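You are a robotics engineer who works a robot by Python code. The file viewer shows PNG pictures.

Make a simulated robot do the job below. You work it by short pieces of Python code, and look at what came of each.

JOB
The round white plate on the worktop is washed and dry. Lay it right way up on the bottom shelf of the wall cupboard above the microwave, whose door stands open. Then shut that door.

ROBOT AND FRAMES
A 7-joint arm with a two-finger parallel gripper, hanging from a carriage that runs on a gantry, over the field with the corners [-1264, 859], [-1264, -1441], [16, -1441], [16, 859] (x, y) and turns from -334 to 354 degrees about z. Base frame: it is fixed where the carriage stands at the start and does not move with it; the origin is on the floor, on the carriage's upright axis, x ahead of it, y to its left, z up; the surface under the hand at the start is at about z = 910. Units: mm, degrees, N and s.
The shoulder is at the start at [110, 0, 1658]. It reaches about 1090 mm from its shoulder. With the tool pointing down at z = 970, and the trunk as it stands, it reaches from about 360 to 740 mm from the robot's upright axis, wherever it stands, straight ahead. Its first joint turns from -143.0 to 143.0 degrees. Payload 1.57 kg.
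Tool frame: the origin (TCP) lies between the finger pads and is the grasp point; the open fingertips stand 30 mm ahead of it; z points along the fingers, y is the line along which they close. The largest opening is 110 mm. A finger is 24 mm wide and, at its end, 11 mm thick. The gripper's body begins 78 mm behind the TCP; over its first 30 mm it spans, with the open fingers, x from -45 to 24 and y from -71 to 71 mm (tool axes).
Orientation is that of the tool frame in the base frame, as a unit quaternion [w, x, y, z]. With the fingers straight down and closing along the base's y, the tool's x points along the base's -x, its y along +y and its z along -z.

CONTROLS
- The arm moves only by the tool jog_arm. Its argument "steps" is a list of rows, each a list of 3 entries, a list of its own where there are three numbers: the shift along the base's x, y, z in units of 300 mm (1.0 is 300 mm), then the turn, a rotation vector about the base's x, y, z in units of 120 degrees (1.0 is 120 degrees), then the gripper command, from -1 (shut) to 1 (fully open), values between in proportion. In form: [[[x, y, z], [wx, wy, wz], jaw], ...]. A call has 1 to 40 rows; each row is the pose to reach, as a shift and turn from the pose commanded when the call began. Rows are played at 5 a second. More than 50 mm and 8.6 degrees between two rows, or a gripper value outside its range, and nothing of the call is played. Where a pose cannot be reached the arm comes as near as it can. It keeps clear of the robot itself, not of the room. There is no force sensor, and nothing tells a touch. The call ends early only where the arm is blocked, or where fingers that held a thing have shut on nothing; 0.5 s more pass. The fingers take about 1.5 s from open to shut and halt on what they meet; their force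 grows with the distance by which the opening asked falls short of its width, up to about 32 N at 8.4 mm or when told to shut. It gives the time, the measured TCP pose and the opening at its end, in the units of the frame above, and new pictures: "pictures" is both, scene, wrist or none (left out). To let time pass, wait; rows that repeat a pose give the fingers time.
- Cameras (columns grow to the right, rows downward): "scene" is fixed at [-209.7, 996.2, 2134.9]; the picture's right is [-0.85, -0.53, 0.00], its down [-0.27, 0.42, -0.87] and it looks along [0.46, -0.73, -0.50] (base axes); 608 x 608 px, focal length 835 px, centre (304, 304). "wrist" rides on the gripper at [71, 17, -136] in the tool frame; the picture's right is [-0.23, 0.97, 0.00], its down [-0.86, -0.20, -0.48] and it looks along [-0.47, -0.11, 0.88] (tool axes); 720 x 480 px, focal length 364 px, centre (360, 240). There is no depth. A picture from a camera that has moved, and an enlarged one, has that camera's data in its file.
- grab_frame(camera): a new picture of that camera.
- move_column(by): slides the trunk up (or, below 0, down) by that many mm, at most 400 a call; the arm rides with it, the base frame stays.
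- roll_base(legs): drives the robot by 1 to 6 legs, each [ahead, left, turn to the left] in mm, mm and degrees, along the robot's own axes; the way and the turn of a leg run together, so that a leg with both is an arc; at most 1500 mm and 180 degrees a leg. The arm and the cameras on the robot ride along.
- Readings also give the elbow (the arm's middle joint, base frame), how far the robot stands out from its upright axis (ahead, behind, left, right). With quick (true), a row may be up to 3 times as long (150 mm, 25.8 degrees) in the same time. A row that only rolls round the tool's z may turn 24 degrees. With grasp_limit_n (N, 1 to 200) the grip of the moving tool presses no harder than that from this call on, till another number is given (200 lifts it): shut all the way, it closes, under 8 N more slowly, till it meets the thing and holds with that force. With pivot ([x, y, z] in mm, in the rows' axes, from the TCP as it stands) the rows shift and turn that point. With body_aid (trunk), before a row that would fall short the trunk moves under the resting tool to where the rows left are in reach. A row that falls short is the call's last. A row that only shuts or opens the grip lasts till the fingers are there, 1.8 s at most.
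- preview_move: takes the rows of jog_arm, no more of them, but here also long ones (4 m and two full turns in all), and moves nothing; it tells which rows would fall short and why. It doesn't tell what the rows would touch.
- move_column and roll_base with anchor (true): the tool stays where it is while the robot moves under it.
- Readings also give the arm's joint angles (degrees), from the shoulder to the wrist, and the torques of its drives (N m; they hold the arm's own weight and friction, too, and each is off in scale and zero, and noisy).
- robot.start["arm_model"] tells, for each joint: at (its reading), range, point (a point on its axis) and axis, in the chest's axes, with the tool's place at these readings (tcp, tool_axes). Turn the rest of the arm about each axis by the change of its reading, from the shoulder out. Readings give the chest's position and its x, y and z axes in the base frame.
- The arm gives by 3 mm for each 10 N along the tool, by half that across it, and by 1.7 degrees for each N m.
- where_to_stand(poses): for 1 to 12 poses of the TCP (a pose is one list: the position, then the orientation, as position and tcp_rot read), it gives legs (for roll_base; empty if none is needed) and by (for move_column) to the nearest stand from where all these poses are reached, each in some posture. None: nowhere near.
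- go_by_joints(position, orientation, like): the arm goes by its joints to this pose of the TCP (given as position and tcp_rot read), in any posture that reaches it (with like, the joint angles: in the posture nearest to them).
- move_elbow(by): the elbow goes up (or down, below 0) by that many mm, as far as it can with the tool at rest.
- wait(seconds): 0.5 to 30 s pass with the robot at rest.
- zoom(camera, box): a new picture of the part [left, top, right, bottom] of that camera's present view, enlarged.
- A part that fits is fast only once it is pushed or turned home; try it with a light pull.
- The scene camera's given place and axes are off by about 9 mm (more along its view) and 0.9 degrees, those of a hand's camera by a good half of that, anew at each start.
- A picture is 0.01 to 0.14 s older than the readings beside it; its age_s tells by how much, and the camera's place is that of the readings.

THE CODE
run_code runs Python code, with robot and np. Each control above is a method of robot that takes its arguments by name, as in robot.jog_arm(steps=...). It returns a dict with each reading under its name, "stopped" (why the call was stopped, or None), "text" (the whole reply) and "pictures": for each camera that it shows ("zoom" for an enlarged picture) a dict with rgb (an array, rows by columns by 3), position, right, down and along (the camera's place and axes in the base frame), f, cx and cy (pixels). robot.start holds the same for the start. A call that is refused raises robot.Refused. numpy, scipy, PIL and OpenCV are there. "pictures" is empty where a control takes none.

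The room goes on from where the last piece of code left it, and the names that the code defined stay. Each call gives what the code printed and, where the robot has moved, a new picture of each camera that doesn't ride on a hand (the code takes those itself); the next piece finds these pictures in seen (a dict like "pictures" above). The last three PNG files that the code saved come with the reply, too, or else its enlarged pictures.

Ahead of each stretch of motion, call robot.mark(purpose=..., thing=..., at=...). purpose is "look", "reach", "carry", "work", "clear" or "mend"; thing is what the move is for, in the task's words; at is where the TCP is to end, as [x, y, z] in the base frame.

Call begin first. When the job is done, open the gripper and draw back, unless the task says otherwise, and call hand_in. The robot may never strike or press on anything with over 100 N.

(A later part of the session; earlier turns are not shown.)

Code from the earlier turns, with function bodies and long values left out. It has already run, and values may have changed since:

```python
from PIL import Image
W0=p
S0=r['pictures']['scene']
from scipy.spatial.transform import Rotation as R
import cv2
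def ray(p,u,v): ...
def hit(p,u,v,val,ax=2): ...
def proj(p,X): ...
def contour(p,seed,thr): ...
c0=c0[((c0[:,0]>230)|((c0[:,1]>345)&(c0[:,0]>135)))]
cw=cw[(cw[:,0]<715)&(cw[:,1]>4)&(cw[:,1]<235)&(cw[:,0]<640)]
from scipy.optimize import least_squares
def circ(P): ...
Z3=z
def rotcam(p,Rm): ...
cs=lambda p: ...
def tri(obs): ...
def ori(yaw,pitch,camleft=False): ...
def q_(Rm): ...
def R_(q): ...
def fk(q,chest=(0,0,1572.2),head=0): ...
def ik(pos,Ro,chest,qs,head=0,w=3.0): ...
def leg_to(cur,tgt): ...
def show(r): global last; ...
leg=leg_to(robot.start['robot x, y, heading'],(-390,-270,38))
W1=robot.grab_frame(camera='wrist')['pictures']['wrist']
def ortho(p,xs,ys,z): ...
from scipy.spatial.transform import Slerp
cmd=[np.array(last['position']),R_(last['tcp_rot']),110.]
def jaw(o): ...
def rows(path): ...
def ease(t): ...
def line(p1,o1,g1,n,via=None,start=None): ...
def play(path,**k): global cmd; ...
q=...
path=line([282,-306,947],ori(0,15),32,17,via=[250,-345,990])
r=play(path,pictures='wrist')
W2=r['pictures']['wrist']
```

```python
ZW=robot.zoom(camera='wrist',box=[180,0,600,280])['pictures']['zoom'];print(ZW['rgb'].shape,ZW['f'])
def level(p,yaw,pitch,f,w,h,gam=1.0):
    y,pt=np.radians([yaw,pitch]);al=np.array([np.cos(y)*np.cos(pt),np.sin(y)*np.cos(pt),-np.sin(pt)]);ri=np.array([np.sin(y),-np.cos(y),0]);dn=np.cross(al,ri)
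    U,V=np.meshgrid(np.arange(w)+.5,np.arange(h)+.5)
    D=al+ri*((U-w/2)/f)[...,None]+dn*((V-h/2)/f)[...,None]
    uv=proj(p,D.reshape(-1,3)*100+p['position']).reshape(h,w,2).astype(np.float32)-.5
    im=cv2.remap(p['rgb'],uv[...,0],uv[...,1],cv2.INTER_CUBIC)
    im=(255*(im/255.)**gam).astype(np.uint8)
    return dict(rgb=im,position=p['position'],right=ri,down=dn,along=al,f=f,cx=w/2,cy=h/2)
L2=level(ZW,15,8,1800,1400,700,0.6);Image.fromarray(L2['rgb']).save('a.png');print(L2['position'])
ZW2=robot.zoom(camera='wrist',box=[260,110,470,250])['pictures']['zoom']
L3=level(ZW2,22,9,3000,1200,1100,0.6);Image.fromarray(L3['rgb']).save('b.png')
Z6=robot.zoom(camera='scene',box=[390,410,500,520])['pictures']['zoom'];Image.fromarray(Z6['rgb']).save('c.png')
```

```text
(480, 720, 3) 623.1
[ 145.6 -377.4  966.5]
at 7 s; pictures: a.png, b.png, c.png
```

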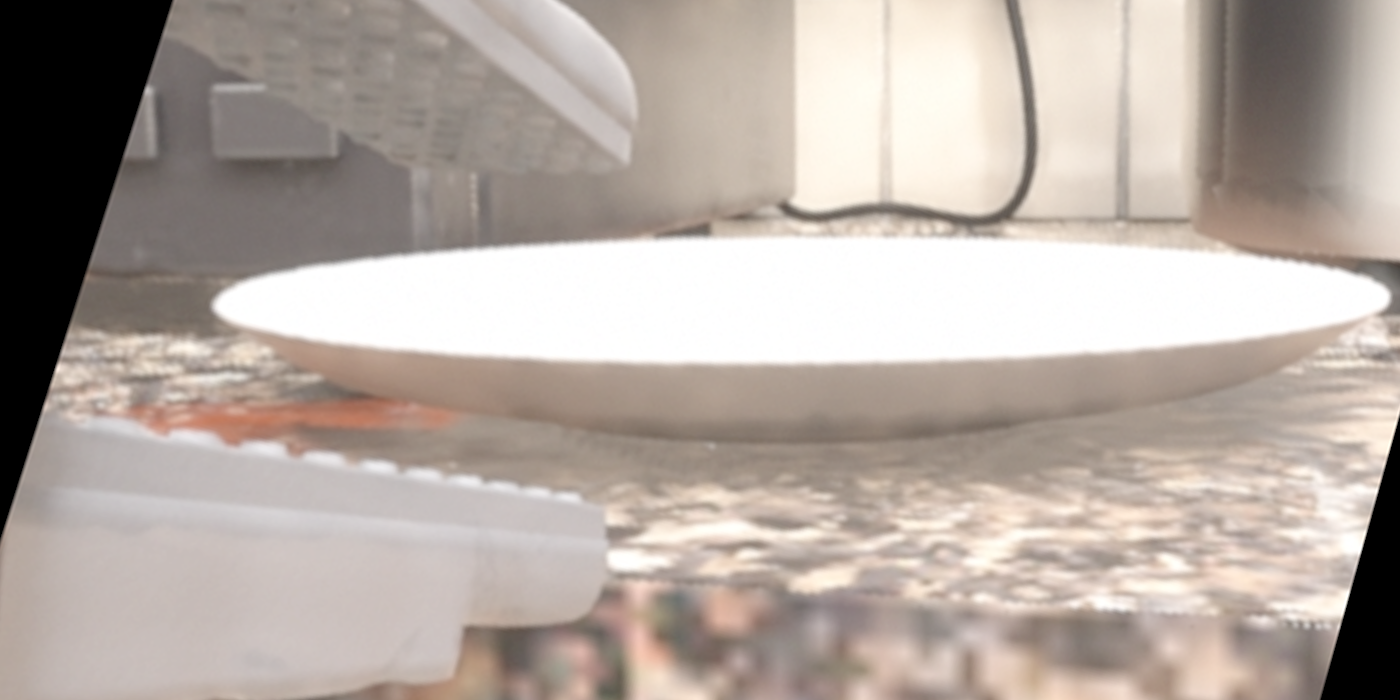

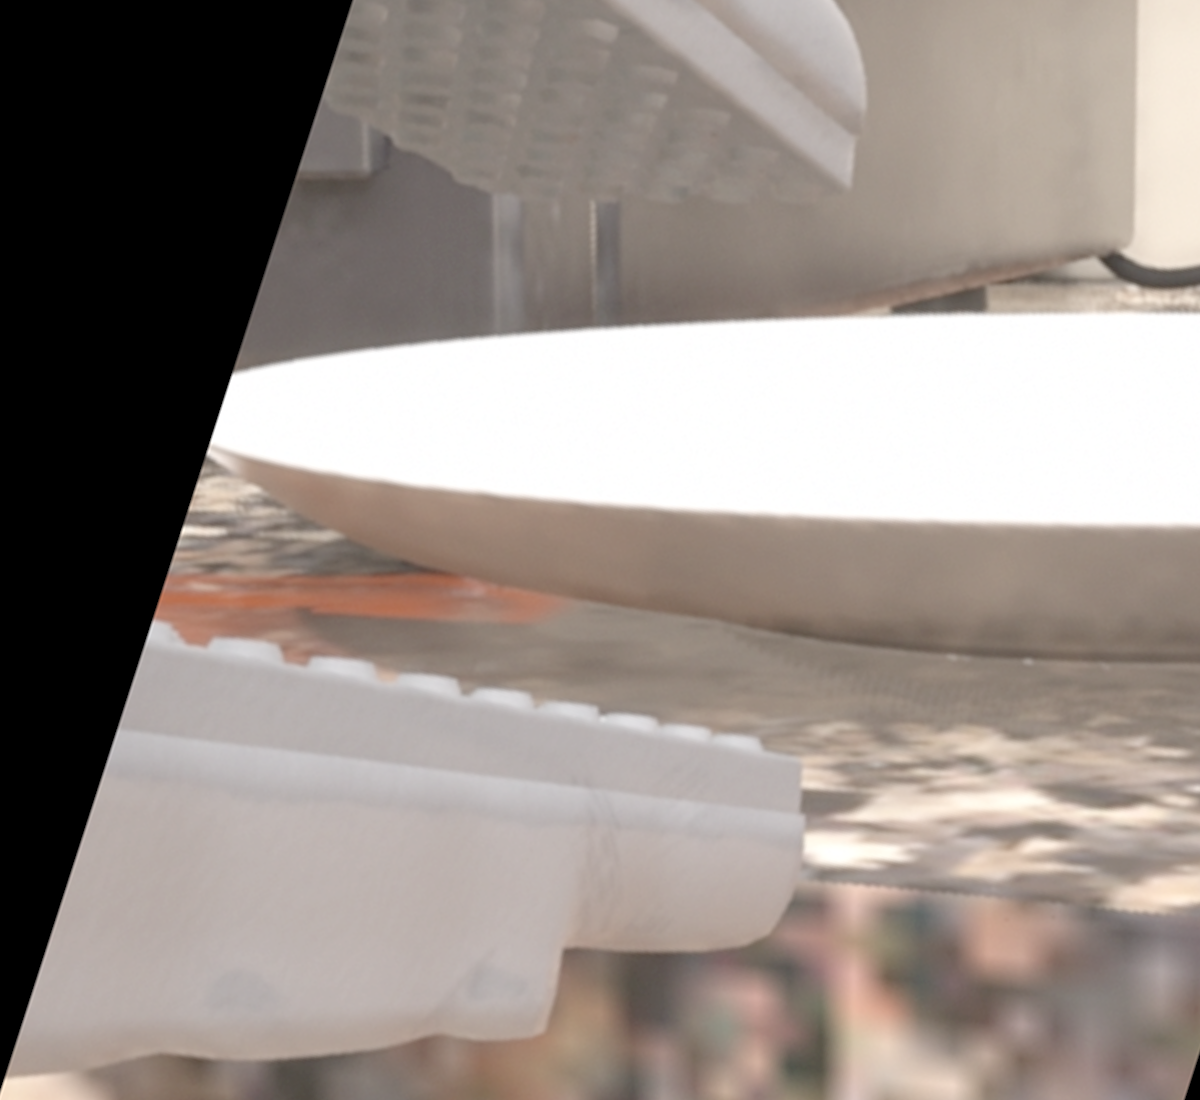

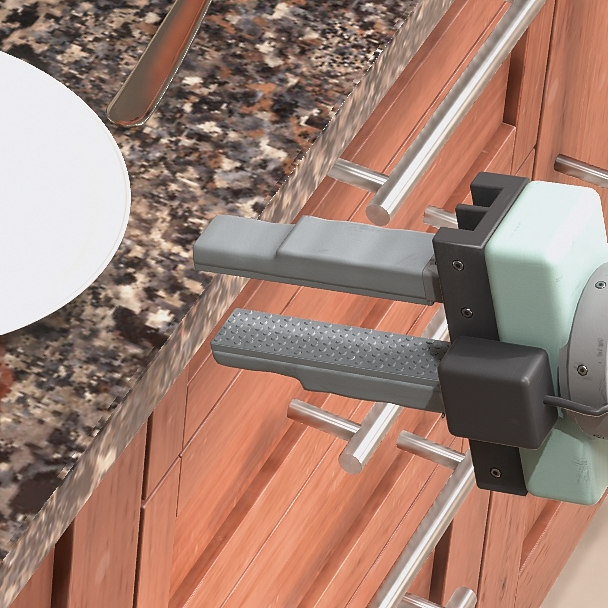

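```python
T0=(np.array(robot.start['position']),R_(robot.start['tcp_rot']))
T2=(np.array(last['position']),R_(last['tcp_rot']))
def camR(p): return np.c_[p['right'],p['down'],p['along']]
def adj(p,x):
    M=camR(p);q=dict(p);M2=M@R.from_rotvec(np.radians(x[3:6])).as_matrix()
    q['position']=p['position']+M@x[:3];q['right'],q['down'],q['along']=M2.T;return q
def tp(T,v): return T[0]+T[1].apply(v)
def rres(p,uv,X):
    return (proj(p,X)-uv)/p['f']*((X-p['position'])@p['along'])
g=L2['rgb'].min(2);m=(g>235).astype(np.uint8);m[:236]=0;m=cv2.morphologyEx(m,cv2.MORPH_OPEN,np.ones((7,7),np.uint8))
n,l=cv2.connectedComponents(m);m=(l==l[300,800]).astype(np.uint8)
c2=max(cv2.findContours(m,cv2.RETR_EXTERNAL,cv2.CHAIN_APPROX_NONE)[0],key=len)[:,0,:].astype(float)+.5
c2=np.r_[c2[::40],[c2[c2[:,0].argmin()]]*4,[c2[c2[:,0].argmax()]]*4]
from scipy.spatial import cKDTree
th=np.linspace(0,2*np.pi,1500)
def cres(p,c,pl):
    C=np.c_[pl[0]+pl[2]*np.cos(th),pl[1]+pl[2]*np.sin(th),np.full(len(th),pl[3])]
    uv=proj(p,C);d,i=cKDTree(uv).query(c);t=uv[(i+1)%1499]-uv[i-1];t/=np.linalg.norm(t,axis=1)[:,None]
    e=c-uv[i];return (e[:,0]*t[:,1]-e[:,1]*t[:,0])/p['f']*((C[i]-p['position'])@p['along'])
def lres(p,uv,X0,dirn):
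    o,d=ray(p,*uv);n=np.cross(d,dirn);return (np.array(X0)-o)@n/np.linalg.norm(n)
def res(x,pr=False):
    w=x[:6];s=x[6:12];pl=x[12:16];ex,ez=x[16:18]
    o=[w[:3]/3,w[3:]/.35,s[:3]/7,s[3:]/.6,[(ez-910)/3]]
    o+=[rres(adj(L3,w),(852,188),tp(T2,(11.5,-16,30)))/.7,rres(adj(L3,w),(802,756),tp(T2,(11.5,16,30)))/.7,
        rres(adj(W0,w),(460,150),tp(T0,(11.5,55,30)))/.9,rres(adj(W0,w),(234,204),tp(T0,(11.5,-55,30)))/.9]
    o+=[rres(adj(Z6,s),(195,267),tp(T2,(-11.5,-16,30)))/1.,rres(adj(Z6,s),(213,336),tp(T2,(-11.5,16,30)))/1.,rres(adj(Z6,s),(236,309),tp(T2,(11.5,16,30)))/1.,
        rres(adj(Z3,s),(308,344),tp(T0,(11.5,-55,30)))/1.,rres(adj(Z3,s),(255,328),tp(T0,(-11.5,-55,30)))/1.]
    E=(ex,0,ez);Y=np.array([0,1.,0])
    o+=[[lres(adj(L2,w),uv,E,Y)/.7 for uv in[(620,581),(1000,606),(1335,627)]],[lres(adj(W1,w),uv,E,Y)/1.5 for uv in[(150,113),(290,172)]],[lres(adj(Z6,s),uv,E,Y)/1 for uv in[(415,3),(0,577)]]]
    o+=[cres(adj(L2,w),c2,pl)/1.5,cres(adj(W0,w),cw[::10],pl)/1.5,cres(adj(Z0,s),c0[::20],pl)/2]
    if pr:
        for a in o: print(np.round(a,1)[:12])
    return np.concatenate([np.ravel(a) for a in o])
x0=np.r_[np.zeros(12),449,-306,100,928,320,910]
sol=least_squares(res,x0,diff_step=None);x=sol.x;print(np.round(x,2).tolist());res(x,True)
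print(np.sqrt(np.diag(np.linalg.inv(sol.jac.T@sol.jac))))
WC=x[:6];SC=x[6:12];PL=x[12:16]
# underside silhouette: for every ray the (r,z) curve
import matplotlib;matplotlib.use('Agg');import matplotlib.pyplot as plt
plt.figure(figsize=(12,6))
for uv in [(222,322),(250,338),(280,356),(310,372),(350,388),(400,402),(500,419),(650,436),(820,442),(1000,428),(1150,404),(1250,380),(1300,360),(1340,338),(1370,320)]:
    o,d=ray(adj(L2,WC),*uv);P=o+d*np.arange(150,450)[:,None]
    plt.plot(np.linalg.norm(P[:,:2]-PL[:2],axis=1),P[:,2],lw=.7)
plt.plot(PL[2],PL[3],'ko');plt.axhline(x[17]);plt.xlim(50,110);plt.ylim(905,935);plt.grid();plt.savefig('a.png')
```

```text
[-3.77, 5.69, 2.69, 0.03, 0.52, 1.15, 5.89, -6.05, 11.9, -0.4, -0.27, 1.14, 456.53, -309.56, 99.29, 927.88, 325.55, 908.94]
[-1.3  1.9  0.9]
[0.1 1.5 3.3]
[ 0.8 -0.9  1.7]
[-0.7 -0.5  1.9]
[-0.4]
[-7.2 -0.6]
[-6.4 -2.3]
[ 7.2 -1.1]
[ 7.9 -1. ]
[0.7 1.6]
[-0.3  1.7]
[ 0.5 -1.1]
[-1.4  0.9]
[-1.2  0.7]
[-0.7  0.1  0.7]
[ 0.3 -0.3]
[-1.   0.9]
[-0.1  0.1 -0.1 -0.   0.  -0.  -0.1 -0.1 -0.2 -0.2 -0.2 -0.3]
[-0.7 -0.5 -0.7 -0.5 -0.6 -0.6 -0.4 -0.3 -0.4 -0.3 -0.4 -0.2]
[-0.2 -0.2 -0.3 -0.5 -0.4 -0.5 -0.5 -0.4 -0.2 -0.4 -0.3 -0.4]
[0.9 0.5 1.1 0.1 0.2 0.1 5.7 5.5 5.2 0.2 0.2 0.2 0.7 0.6 0.5 0.4 0.9 0.7]
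Traceback (most recent call last):
  File "code10", line 41, in <module>
    import matplotlib;matplotlib.use('Agg');import matplotlib.pyplot as plt
    ^^^^^^^^^^^^^^^^^
ModuleNotFoundError: No module named 'matplotlib'
at 7 s; pictures: none, as the robot has not moved
```

```python
for L in (L2,L3): L['M']=camR(W2)
def adj(p,x):
    M=p.get('M',camR(p));q=dict(p);D=M@R.from_rotvec(np.radians(x[3:6])).as_matrix()@np.linalg.inv(M)
    q['position']=p['position']+M@x[:3]
    for k in('right','down','along'):q[k]=D@p[k]
    return q
sol=least_squares(res,x0);x=sol.x;print(np.round(x,2).tolist());res(x,True)
print(np.sqrt(np.diag(np.linalg.inv(sol.jac.T@sol.jac))))
WC=x[:6];SC=x[6:12];PL=x[12:16]
im=np.full((700,1300,3),255,np.uint8)
px=lambda r,z:np.c_[(np.atleast_1d(r)-50)*20,(938-np.atleast_1d(z))*20].astype(np.int32)
for r_ in range(50,115,5): cv2.polylines(im,[px([r_,r_],[900,940])],0,(220,220,220));cv2.putText(im,str(r_),tuple(map(int,px(r_,904)[0])),0,.5,(0,0,0))
for z in range(905,940,5): cv2.polylines(im,[px([50,115],[z,z])],0,(220,220,220));cv2.putText(im,str(z),tuple(map(int,px(50,z)[0])),0,.5,(0,0,0))
for uv in [(222,322),(250,338),(280,356),(310,372),(350,388),(400,402),(500,419),(650,436),(820,442),(1000,428),(1150,404),(1250,380),(1300,360),(1340,338),(1370,320)]:
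    o,d=ray(adj(L2,WC),*uv);P=o+d*np.arange(150,450)[:,None]
    cv2.polylines(im,[px(np.linalg.norm(P[:,:2]-PL[:2],axis=1),P[:,2])],0,(200,0,0) if uv[0]<800 else (0,0,200))
cv2.circle(im,tuple(map(int,px(PL[2],PL[3])[0])),5,(0,0,0),-1);cv2.polylines(im,[px([50,115],[x[17]]*2)],0,(0,150,0))
Image.fromarray(im).save('a.png')
# finger outline in tool frame
def intool(p,uv,T,xv):
    o,d=ray(p,*uv);o=T[1].inv().apply(o-T[0]);d=T[1].inv().apply(d);return o+d*(xv-o[0])/d[0]
for uv in [(802,756),(802,870),(750,945),(565,948),(545,1033),(430,1037),(200,1058),(10,1075)]: print(intool(adj(L3,WC),uv,T2,11.5))
```

```text
[6.46, 4.19, 1.25, -0.31, -0.15, 0.57, -1.44, -7.27, 7.96, -0.5, -0.13, 0.74, 454.72, -304.12, 99.18, 929.59, 323.66, 910.14]
[2.2 1.4 0.4]
[-0.9 -0.4  1.6]
[-0.2 -1.   1.1]
[-0.8 -0.2  1.2]
[0.]
[-0.3  1.8]
[ 0.  -0.5]
[-1.7  0.3]
[-0.2 -0.8]
[0.7 0.6]
[-0.6  0.6]
[ 0.2 -2.1]
[-0.8  0.4]
[-0.6  0. ]
[-0.2  0.1  0.1]
[0.7 0.6]
[-1.9  1. ]
[-0.1  0.1 -0.   0.1  0.2  0.2  0.1  0.2  0.2  0.2  0.1  0.1]
[-0.2 -0.1 -0.3 -0.1 -0.3 -0.3 -0.1 -0.1 -0.2 -0.1 -0.1 -0. ]
[-0.4 -0.3 -0.3 -0.3 -0.1 -0.3 -0.2 -0.2 -0.  -0.2  0.  -0.1]
[0.6 0.9 1.  0.2 0.1 0.1 5.7 5.5 5.2 0.2 0.2 0.2 0.7 0.6 0.4 0.4 0.8 0.6]
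[11.5 16.4 30. ]
[11.5 22.9 31.9]
[11.5 27.3 23.6]
[11.5 27.3 -3.5]
[11.5 31.2 -5. ]
[ 11.5  31.  -17.8]
[ 11.5  31.1 -37.9]
[ 11.5  31.2 -50.5]
at 7 s; pictures: a.png
```

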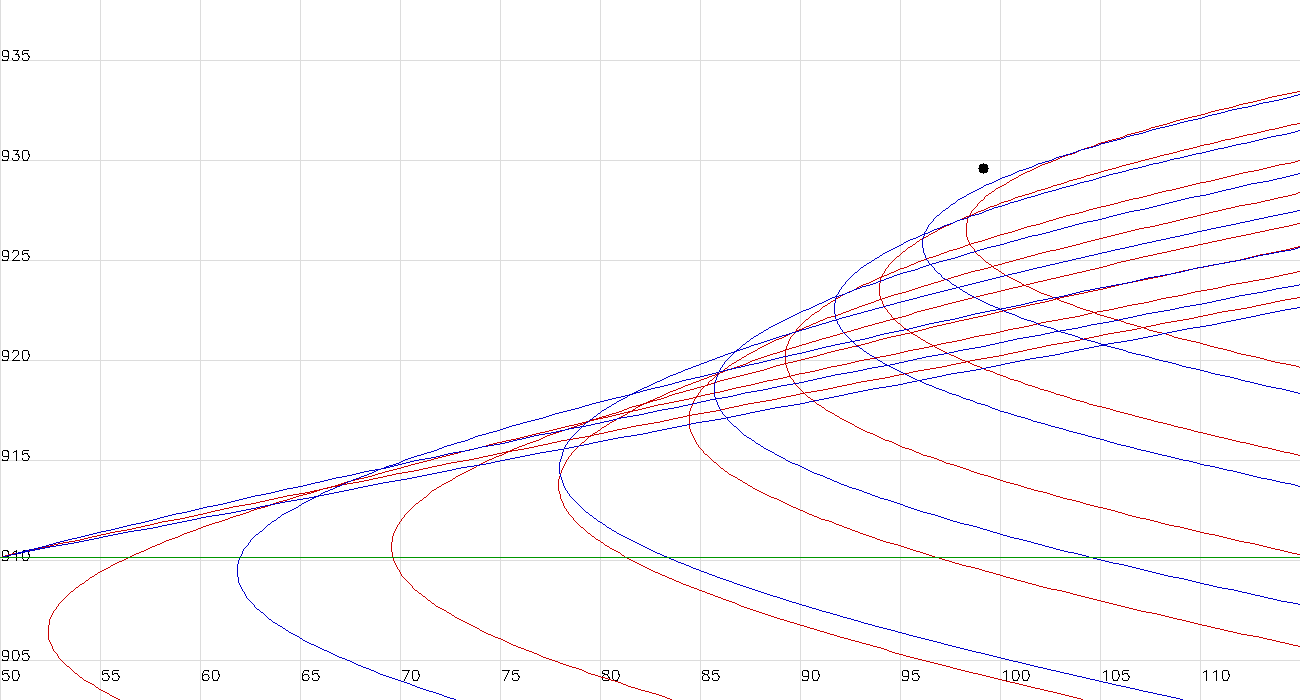

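```python
aw=lambda p:adj(p,WC); as_=lambda p:adj(p,SC)
def tri2(a,b):
    (o1,d1),(o2,d2)=ray(*a),ray(*b)
    t=np.linalg.solve(np.c_[d1[:2],-d2[:2]],(o2-o1)[:2]);return o1+d1*t[0],o2+d2*t[1]
print('mw corner',tri2((as_(Z0),125,348),(aw(L2),415,220)))
def tcp_for_tip(xt,yt,zb,pitch,op,yaw=0):
    o=ori(yaw,pitch);tip=np.array([xt,yt,zb+11*np.cos(np.radians(pitch))])
    return tip-o.apply([0,op/2,30]),o,op
G=tcp_for_tip(372.5,-304,910.4,28,20);print(G[0])
A=tcp_for_tip(345,-304,913.5,28,20)
path=line(*A,5)+line(*G,6,start=A)
for p,o,g in path: print(p,p+o.apply([0,g/2+11,30]),p+o.apply([0,16+11,30]))
print(robot.preview_move(steps=rows(path))['text'])
```

```text
mw corner (array([ 502.2, -210.4,  927.8]), array([ 502.2, -210.4,  936.7]))
[ 350.7 -304.   943. ]
[ 288.3 -305.7  946.9] [ 309.3 -305.7  913.2] [ 309.1 -305.7  912.3]
[ 297.5 -305.2  946.7] [ 317.3 -305.2  913.2] [ 316.5 -305.2  911.1]
[ 307.7 -304.8  946.5] [ 326.2 -304.8  913.3] [ 324.7 -304.8  909.8]
[ 316.9 -304.3  946.3] [ 334.3 -304.3  913.4] [ 332.1 -304.3  908.8]
[ 323.2 -304.   946.1] [ 339.8 -304.   913.5] [ 337.  -304.   908.2]
[ 326.5 -304.   945.8] [ 343.1 -304.   913.1] [ 340.3 -304.   907.8]
[ 331.4 -304.   945.2] [ 348.  -304.   912.6] [ 345.2 -304.   907.3]
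[ 337.  -304.   944.6] [ 353.6 -304.   911.9] [ 350.8 -304.   906.7]
[ 342.6 -304.   943.9] [ 359.2 -304.   911.3] [ 356.4 -304.   906. ]
[ 347.4 -304.   943.4] [ 364.  -304.   910.8] [ 361.2 -304.   905.5]
[ 350.7 -304.   943. ] [ 367.3 -304.   910.4] [ 364.5 -304.   905.1]
every row is in reach
at 7 s; pictures: scene
```

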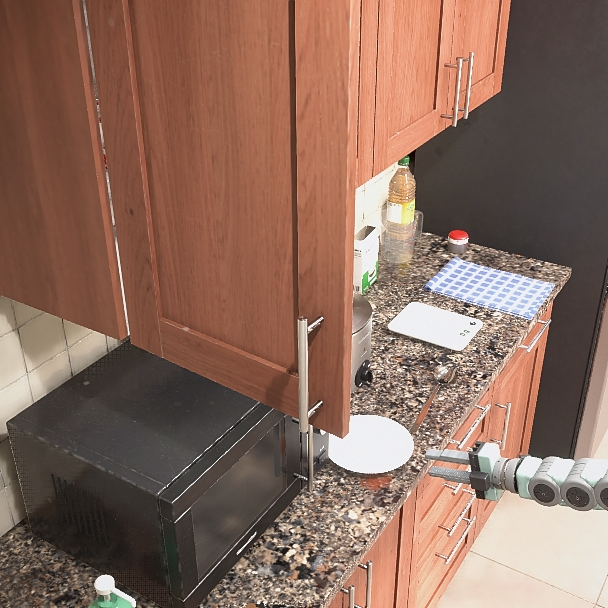

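```python
A=tcp_for_tip(348,-304,916,28,20)
path=[(p,o,20) for p,o,g in line(*A,5)]+line(*G,6,start=A)
robot.mark(purpose='reach',thing='round white plate',at=G[0].tolist())
r=play(path,pictures='wrist');W3=r['pictures']['wrist']
def view(W,name='a.png',box=(180,0,600,280),yaw=20,pitch=20,f=1300,gam=.7):
    Z=aw(robot.zoom(camera='wrist',box=list(box))['pictures']['zoom']);L=level(Z,yaw,pitch,f,1200,800,gam);Image.fromarray(L['rgb']).save(name);return L
L4=level(aw(W3),20,20,900,1200,900,.8);Image.fromarray(L4['rgb']).save('a.png')
L5=view(W3,'b.png',box=(260,110,470,250),yaw=24,pitch=22,f=3000)
Z7=robot.zoom(camera='scene',box=[340,385,450,495])['pictures']['zoom'];Image.fromarray(Z7['rgb']).save('c.png')
```

```text
{'stopped': None, 'time': 9.1, 'position': [348.1, -304.7, 941.7], 'tcp_rot': [-0.366, 0.606, -0.605, 0.364], 'opening': 20.0, 'joint angles': [21.0, 3.9, 16.6, 13.4, 51.0, -3.2, -107.6], 'joint torques': [1.47, 12.86, 4.5, 4.2, 0.4, 0.74, 0.04], 'elbow': [-93.0, -294.6, 1145.0], 'robot x, y, heading': [-382.7, -268.3, 38.0], 'chest position': [-382.8, -269.3, 1572.3]}
at 9 s; pictures: scene, a.png, b.png, c.png
```

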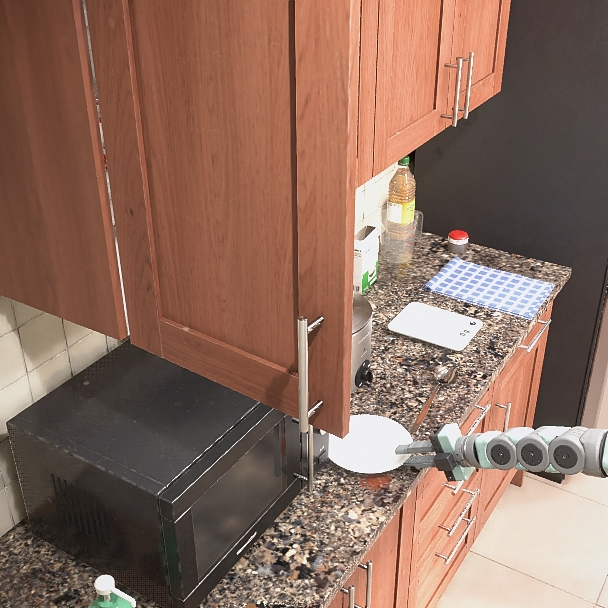

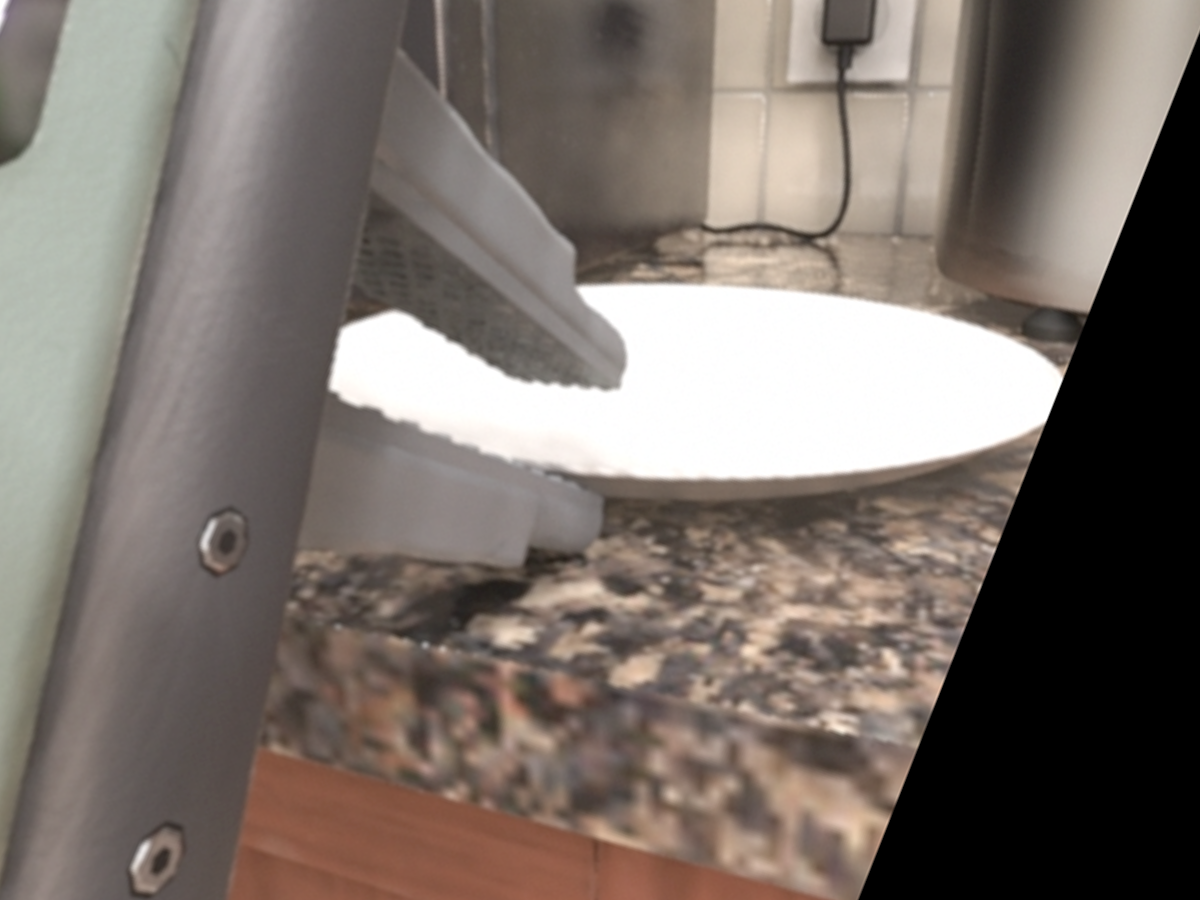

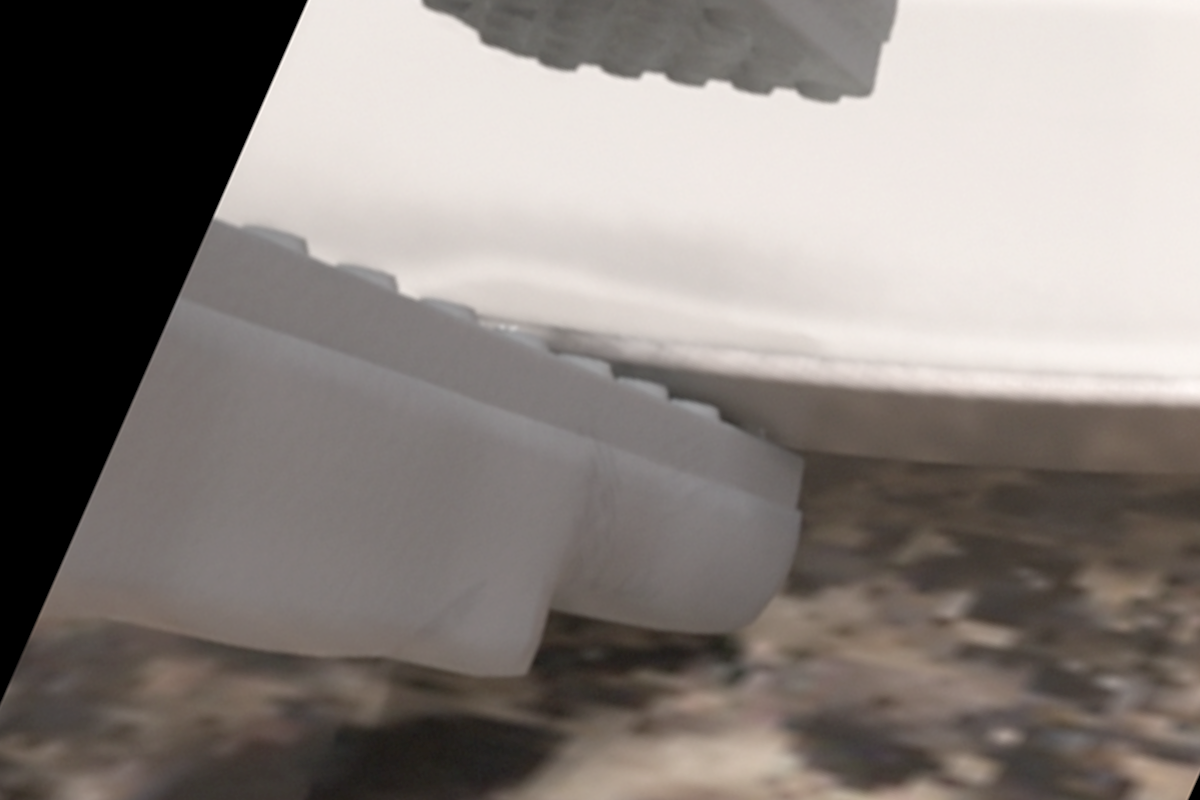

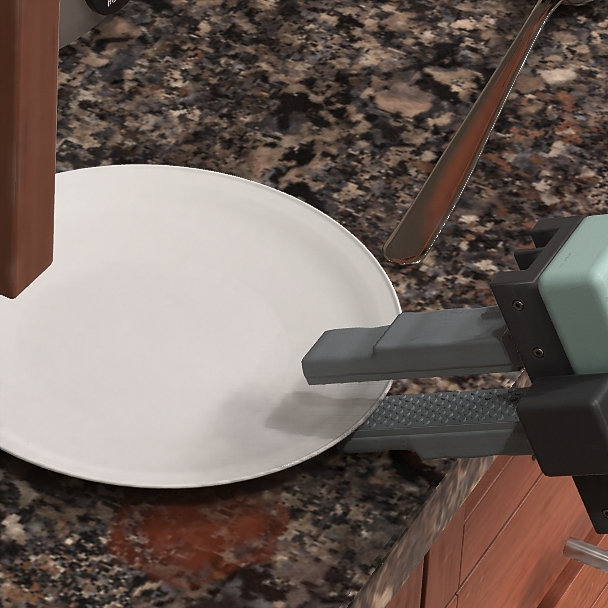

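```python
Z8=robot.zoom(camera='scene',box=[300,380,440,520])['pictures']['zoom']
c8=contour(Z8,(320,280),130); c8=c8[((c8[:,0]>230)|((c8[:,1]>345)&(c8[:,0]>135)))&~((c8[:,0]>370)&(c8[:,1]>250)&(c8[:,1]<385))]
print(circ(np.array([hit(as_(Z0),*q,929.6) for q in c0])),circ(np.array([hit(as_(Z8),*q,929.6) for q in c8])))
d=np.abs(Z8['rgb'].astype(int)-Z0['rgb']).clip(0,85).astype(np.uint8)*3
Image.fromarray(np.hstack([Z8['rgb'],d])).save('a.png')
T3=(np.array(last['position']),R_(last['tcp_rot']));print(tp(T3,[0,10,30]),tp(T3,[0,21,30]),T3[1].apply([0,0,100]))
```

```text
(array([ 455.2, -303.9]), np.float64(99.60581664157526), np.float64(0.26977126254676154)) (array([ 456.5, -303.9]), np.float64(99.56406904774217), np.float64(0.24742407489796692))
[ 370.  -304.6  918.8] [ 364.8 -304.6  909.1] [ 88.4   0.3 -46.7]
at 9 s; pictures: a.png
```

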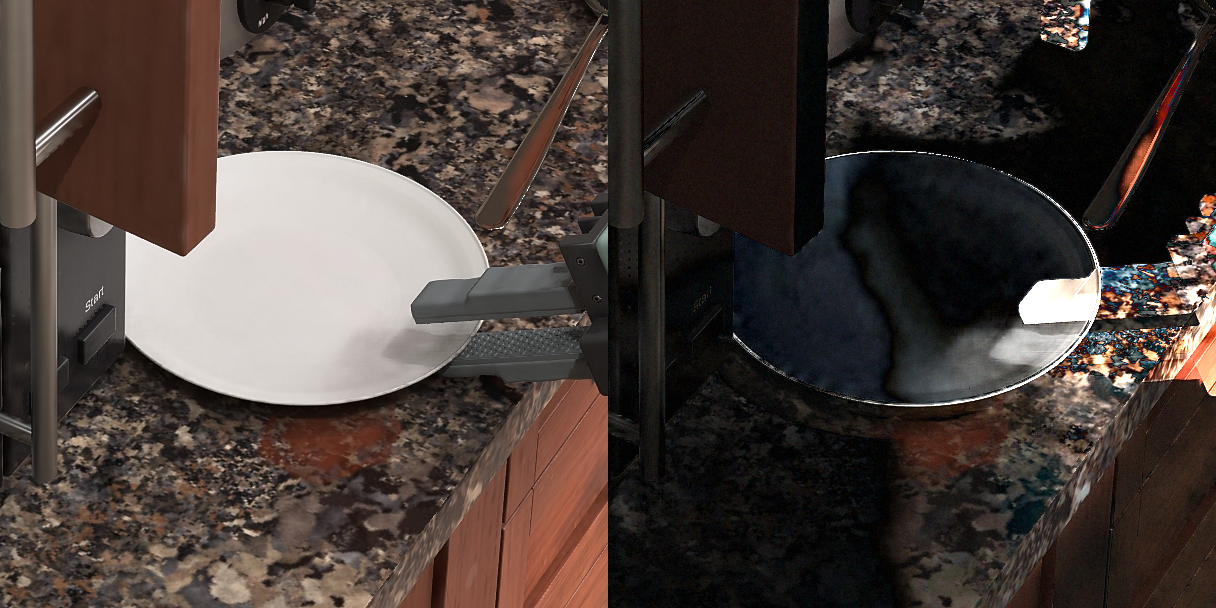

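```python
r=play([(cmd[0],cmd[1],0)],pictures='wrist');W4=r['pictures']['wrist']
L4=level(aw(W4),20,20,900,1200,900,.8);Image.fromarray(L4['rgb']).save('a.png')
L5=view(W4,'b.png',box=(260,110,470,250),yaw=24,pitch=20,f=3000)
Z7=robot.zoom(camera='scene',box=[310,375,450,515])['pictures']['zoom'];Image.fromarray(Z7['rgb']).save('c.png')
```

```text
{'stopped': None, 'time': 10.7, 'position': [349.5, -304.9, 940.7], 'tcp_rot': [0.363, -0.607, 0.607, -0.362], 'opening': 3.1, 'joint angles': [21.0, 4.1, 16.7, 13.3, 50.8, -3.5, -107.4], 'joint torques': [0.74, 22.47, 5.79, 14.18, 0.94, 3.66, -0.32], 'elbow': [-94.6, -295.9, 1142.9], 'robot x, y, heading': [-382.7, -268.3, 38.0], 'chest position': [-382.9, -269.4, 1572.3]}
at 11 s; pictures: scene, a.png, b.png, c.png
```

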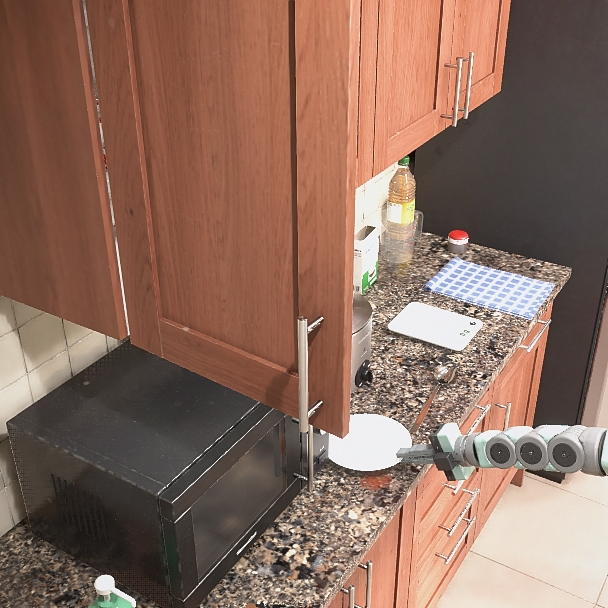

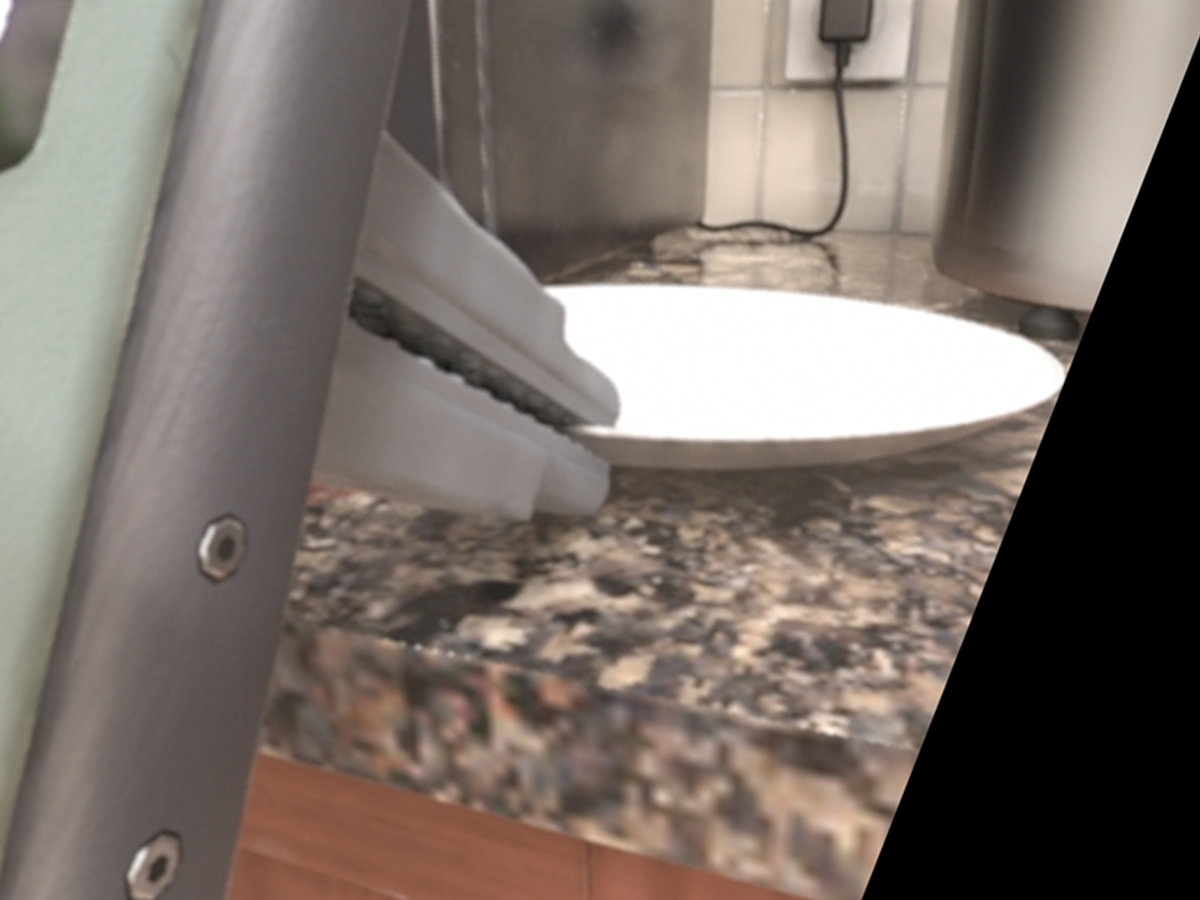

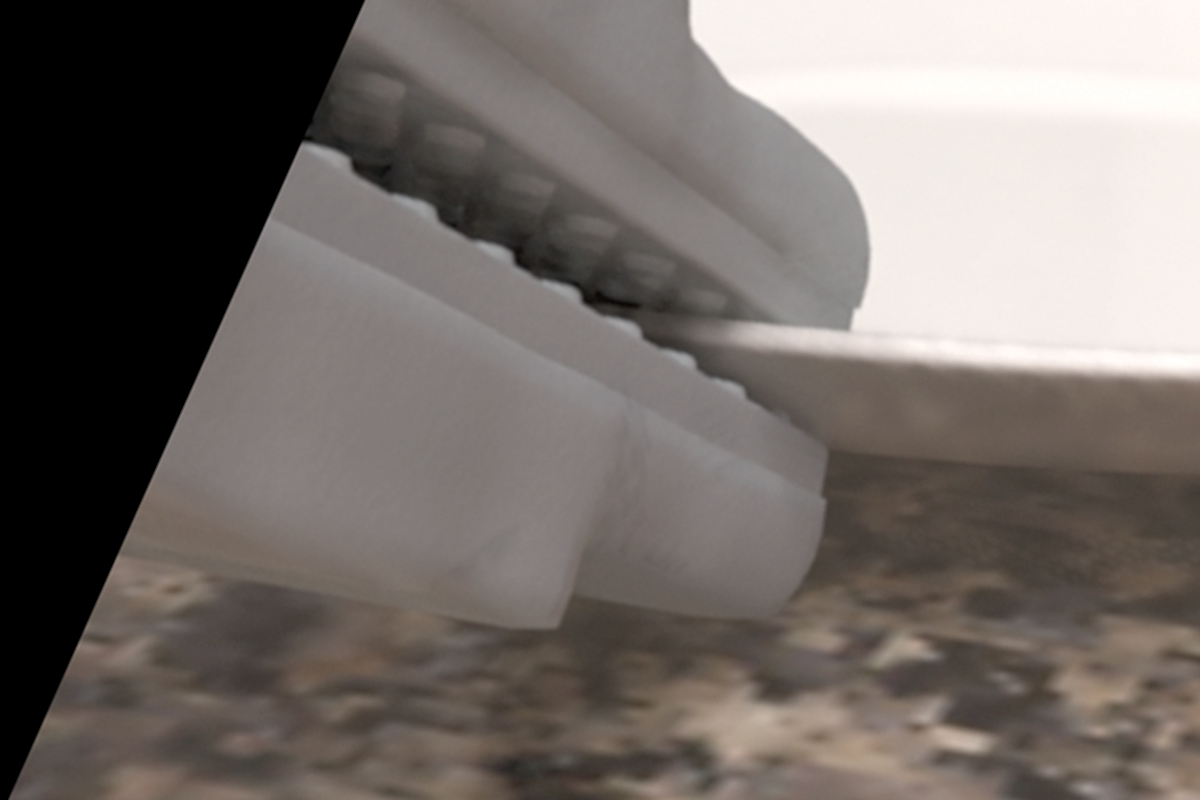

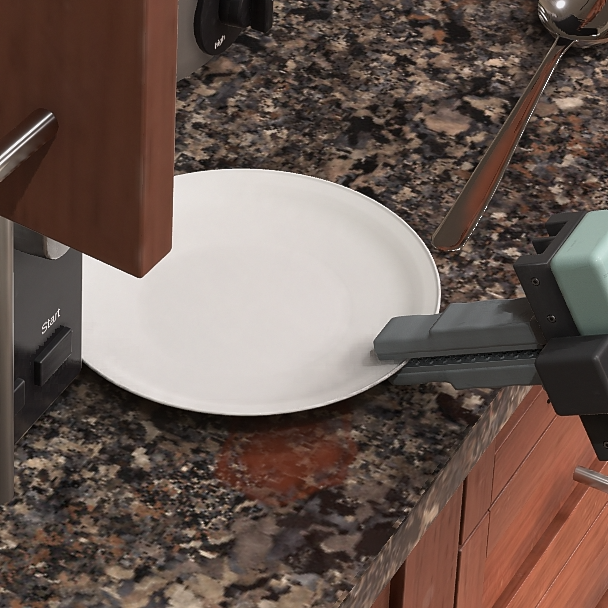

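```python
robot.mark(purpose='carry',thing='round white plate',at=[340,-307,972])
r=play(line([340,-307,972],ori(0,26),0,5),pictures='wrist');W5=r['pictures']['wrist']
T5=(np.array(last['position']),R_(last['tcp_rot']))
L4=level(aw(W5),20,20,900,1200,900,.8);Image.fromarray(L4['rgb']).save('a.png')
Image.fromarray(np.hstack([W4['rgb'],W5['rgb']])).save('b.png')
Z7=robot.zoom(camera='scene',box=[310,375,450,515])['pictures']['zoom'];Image.fromarray(Z7['rgb']).save('c.png')
```

```text
{'stopped': None, 'time': 12.3, 'position': [338.6, -307.2, 972.4], 'tcp_rot': [0.372, -0.601, 0.603, -0.371], 'opening': 3.3, 'joint angles': [28.8, 2.9, 15.0, 16.9, 36.7, -5.3, -96.9], 'joint torques': [1.54, 23.2, 4.91, 14.14, 0.28, 4.95, 0.16], 'elbow': [-112.6, -300.8, 1143.4], 'robot x, y, heading': [-382.7, -268.3, 38.0], 'chest position': [-382.9, -269.4, 1572.2]}
at 12 s; pictures: scene, a.png, b.png, c.png
```

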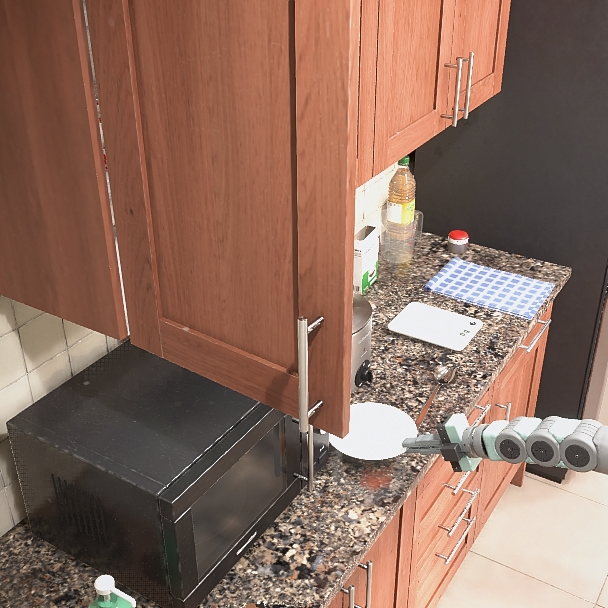

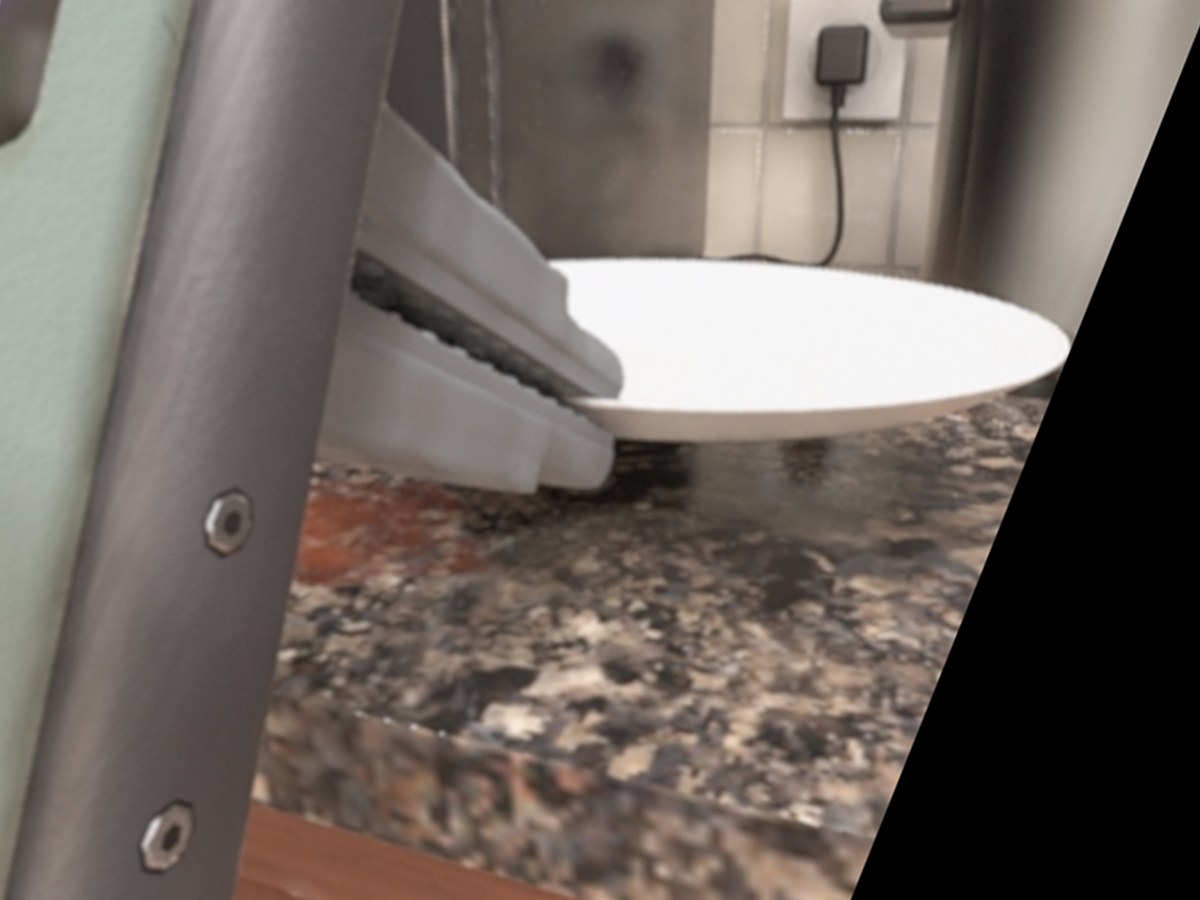

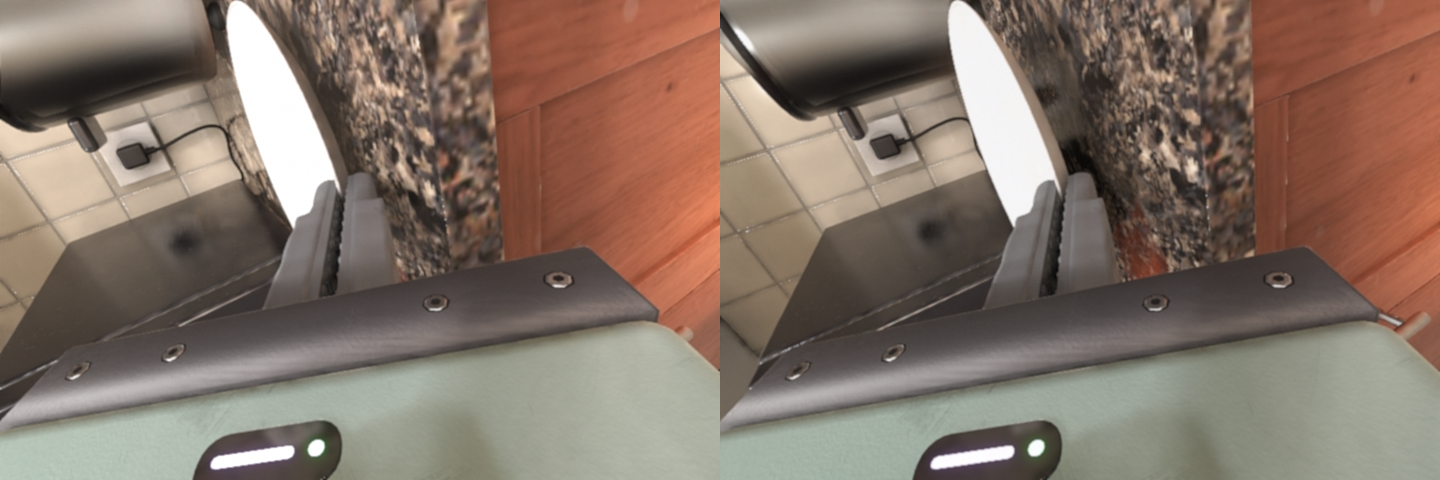

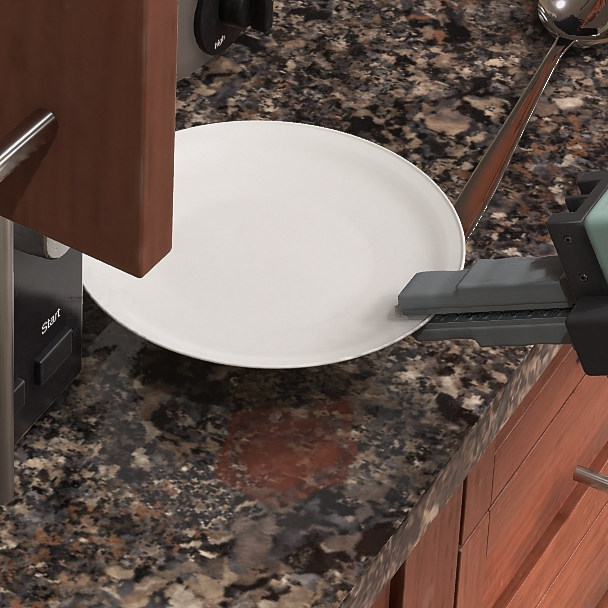

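```python
def plate_in_tool(W,T,thr=225,seed=(280,110)):
    c=contour(W,seed,thr);c=c[(c[:,1]>2)&((c[:,1]<172)|((c[:,0]<292)&(c[:,1]<205)))]
    p=aw(W);o=T[1].inv().apply(p['position']-T[0]);D=T[1].inv().apply([ray(p,*q)[1] for q in c[::4]])
    def f(x):
        Rp=R.from_euler('xz',x[3:5],degrees=True);n=Rp.apply([0,-1,0]);C=x[:3]+Rp.apply(np.c_[np.cos(th),0*th,np.sin(th)]*99.2)
        uv=proj(p,T[0]+T[1].apply(C));cc=c[::4];d,i=cKDTree(uv).query(cc);t=uv[(i+1)%1499]-uv[i-1];t/=np.linalg.norm(t,axis=1)[:,None];e=cc-uv[i]
        return np.r_[e[:,0]*t[:,1]-e[:,1]*t[:,0],x[0]/1.]
    s=least_squares(f,[0,-40,105,25,0],loss='soft_l1');return s.x,np.std(s.fun)
print(plate_in_tool(W5,T5))
path=line([295,-200,1420],ori(20,24),0,20,via=[290,-320,1250])
print(robot.preview_move(steps=rows(path))['text'])
q=np.array(last['joint angles'])
for p,o,g in path[::3]+[(np.array([330,-50,1530]),ori(10,24),0),(np.array([450,0,1530]),ori(10,24),0),(np.array([640,0,1500]),ori(10,24),0)]:
    q,e=ik(p,o,last['chest position'],q,38);print(p,p+o.apply([0,-42,105]),q,round(e,1))
```

```text
(array([ -0.3, -44.3, 108.4,  25.5,   0.3]), np.float64(0.3092702170271973))
every row is in reach
[ 337.2 -307.6  987.8] [ 450.  -306.5  979.7] [ 33.6   4.2  16.3  21.9  28.5 -12.3 -85.7] 0.0
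[ 326.1 -307.9 1054. ] [ 438.7 -301.9 1046.3] [ 38.8   4.1  18.   26.5  31.8 -17.1 -82.3] 0.0
[ 313.9 -301.9 1136.9] [ 426.1 -289.5 1129.8] [ 44.1   5.6  20.8  30.6  40.1 -21.9 -77.3] 0.0
[ 303.8 -286.8 1223. ] [ 414.9 -267.1 1216.7] [ 48.1   9.   23.6  33.5  52.1 -26.1 -70.1] 0.1
[ 297.3 -262.5 1301.8] [ 407.1 -235.8 1296.2] [ 49.5  13.4  25.5  34.9  64.9 -29.  -62.6] 0.1
[ 294.8 -233.4 1365.8] [ 402.8 -200.4 1360.9] [ 47.9  17.3  26.6  35.   74.4 -30.8 -57.9] 0.1
[ 294.8 -206.8 1410.2] [ 401.3 -169.2 1405.7] [ 45.   19.8  27.   34.4  79.2 -32.1 -56.3] 0.1
[ 330  -50 1530] [ 441.3  -30.4 1525.7] [  2.3  23.8  33.7  29.8  50.6 -39.  -59.6] 0.1
[ 450    0 1530] [ 561.3   19.6 1525.7] [ -4.8  26.1  23.4  20.6  15.7 -32.2 -85.6] 0.0
[ 640    0 1500] [ 751.3   19.6 1495.7] [ 27.2  30.6  -1.2   7.7  -3.1 -17.2 -86.9] 71.4
at 12 s; pictures: scene
```

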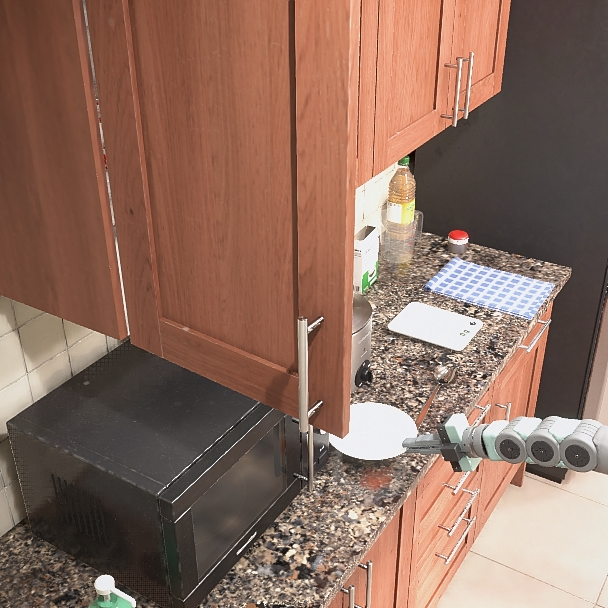

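```python
PC=np.array([-0.3,-44.3,108.4])
print('cooker knob',hit(as_(Z1),455,325,950),hit(as_(Z1),455,325,975),'foot',tri([(aw(W3),*proj(aw(W3),hit(level(aw(W3),20,20,900,1200,900),1050,338,910))),(aw(W5),*proj(aw(W5),hit(level(aw(W5),20,20,900,1200,900),1050,398,910)))]))
print('mw top corner',hit(as_(S0),320/2,990/2,545,0),hit(as_(S0),345/2,1003/2,512,0))
def spline(pts,os,g,n):
    from scipy.interpolate import CubicSpline
    P=np.array([cmd[0]]+[np.array(p,float) for p in pts]);s=np.r_[0,np.cumsum(np.linalg.norm(np.diff(P,axis=0),axis=1))];s/=s[-1]
    C=CubicSpline(s,P,bc_type='natural');S=Slerp(s,R.concatenate([cmd[1]]+os))
    return [(C(t),S(t),g) for t in [min(1,ease(i/n)) for i in range(1,n+1)]]
path=spline([[310,-320,1080],[292,-312,1250],[290,-200,1420]],[ori(2,24),ori(8,24),ori(20,24)],0,18)
for p,o,g in path:
    c=p+o.apply(PC);print(c,round(np.linalg.norm(c[:2]-[502,-210])-100),round(np.linalg.norm(c[:2]-[640,-500])-100-120))
print(robot.preview_move(steps=rows(path))['text'])
```

```text
cooker knob [ 561.5 -507.2  950. ] [ 545.4 -475.7  975. ] foot (array([ 590.2, -419.4,  910.5]), [4.4, 4.4])
mw top corner [ 545.   258.4 1183.1] [ 512.   265.3 1190.9]
[ 452.2 -308.1  979.7] 10 48
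[ 446.5 -309.8  999. ] 14 51
[ 440.1 -311.8 1021.9] 19 55
[ 433.3 -313.8 1048.1] 24 58
[ 426.8 -315.6 1077.2] 30 62
[ 421.1 -316.  1108. ] 33 66
[ 416.4 -315.2 1140.6] 36 70
[ 412.8 -312.4 1174.2] 36 75
[ 410.1 -306.8 1207.8] 33 80
[ 408.2 -297.6 1240.4] 28 88
[ 406.5 -283.2 1271. ] 20 99
[ 405.1 -265.4 1299.3] 12 112
[ 403.9 -245.7 1325.3] 4 127
[ 402.9 -225.5 1348.9] 0 143
[ 402.  -205.8 1370. ] 0 158
[ 401.2 -187.8 1388.5] 3 173
[ 400.5 -172.2 1404. ] 8 186
[ 399.9 -159.7 1416.4] 14 196
every row is in reach
at 12 s; pictures: scene
```

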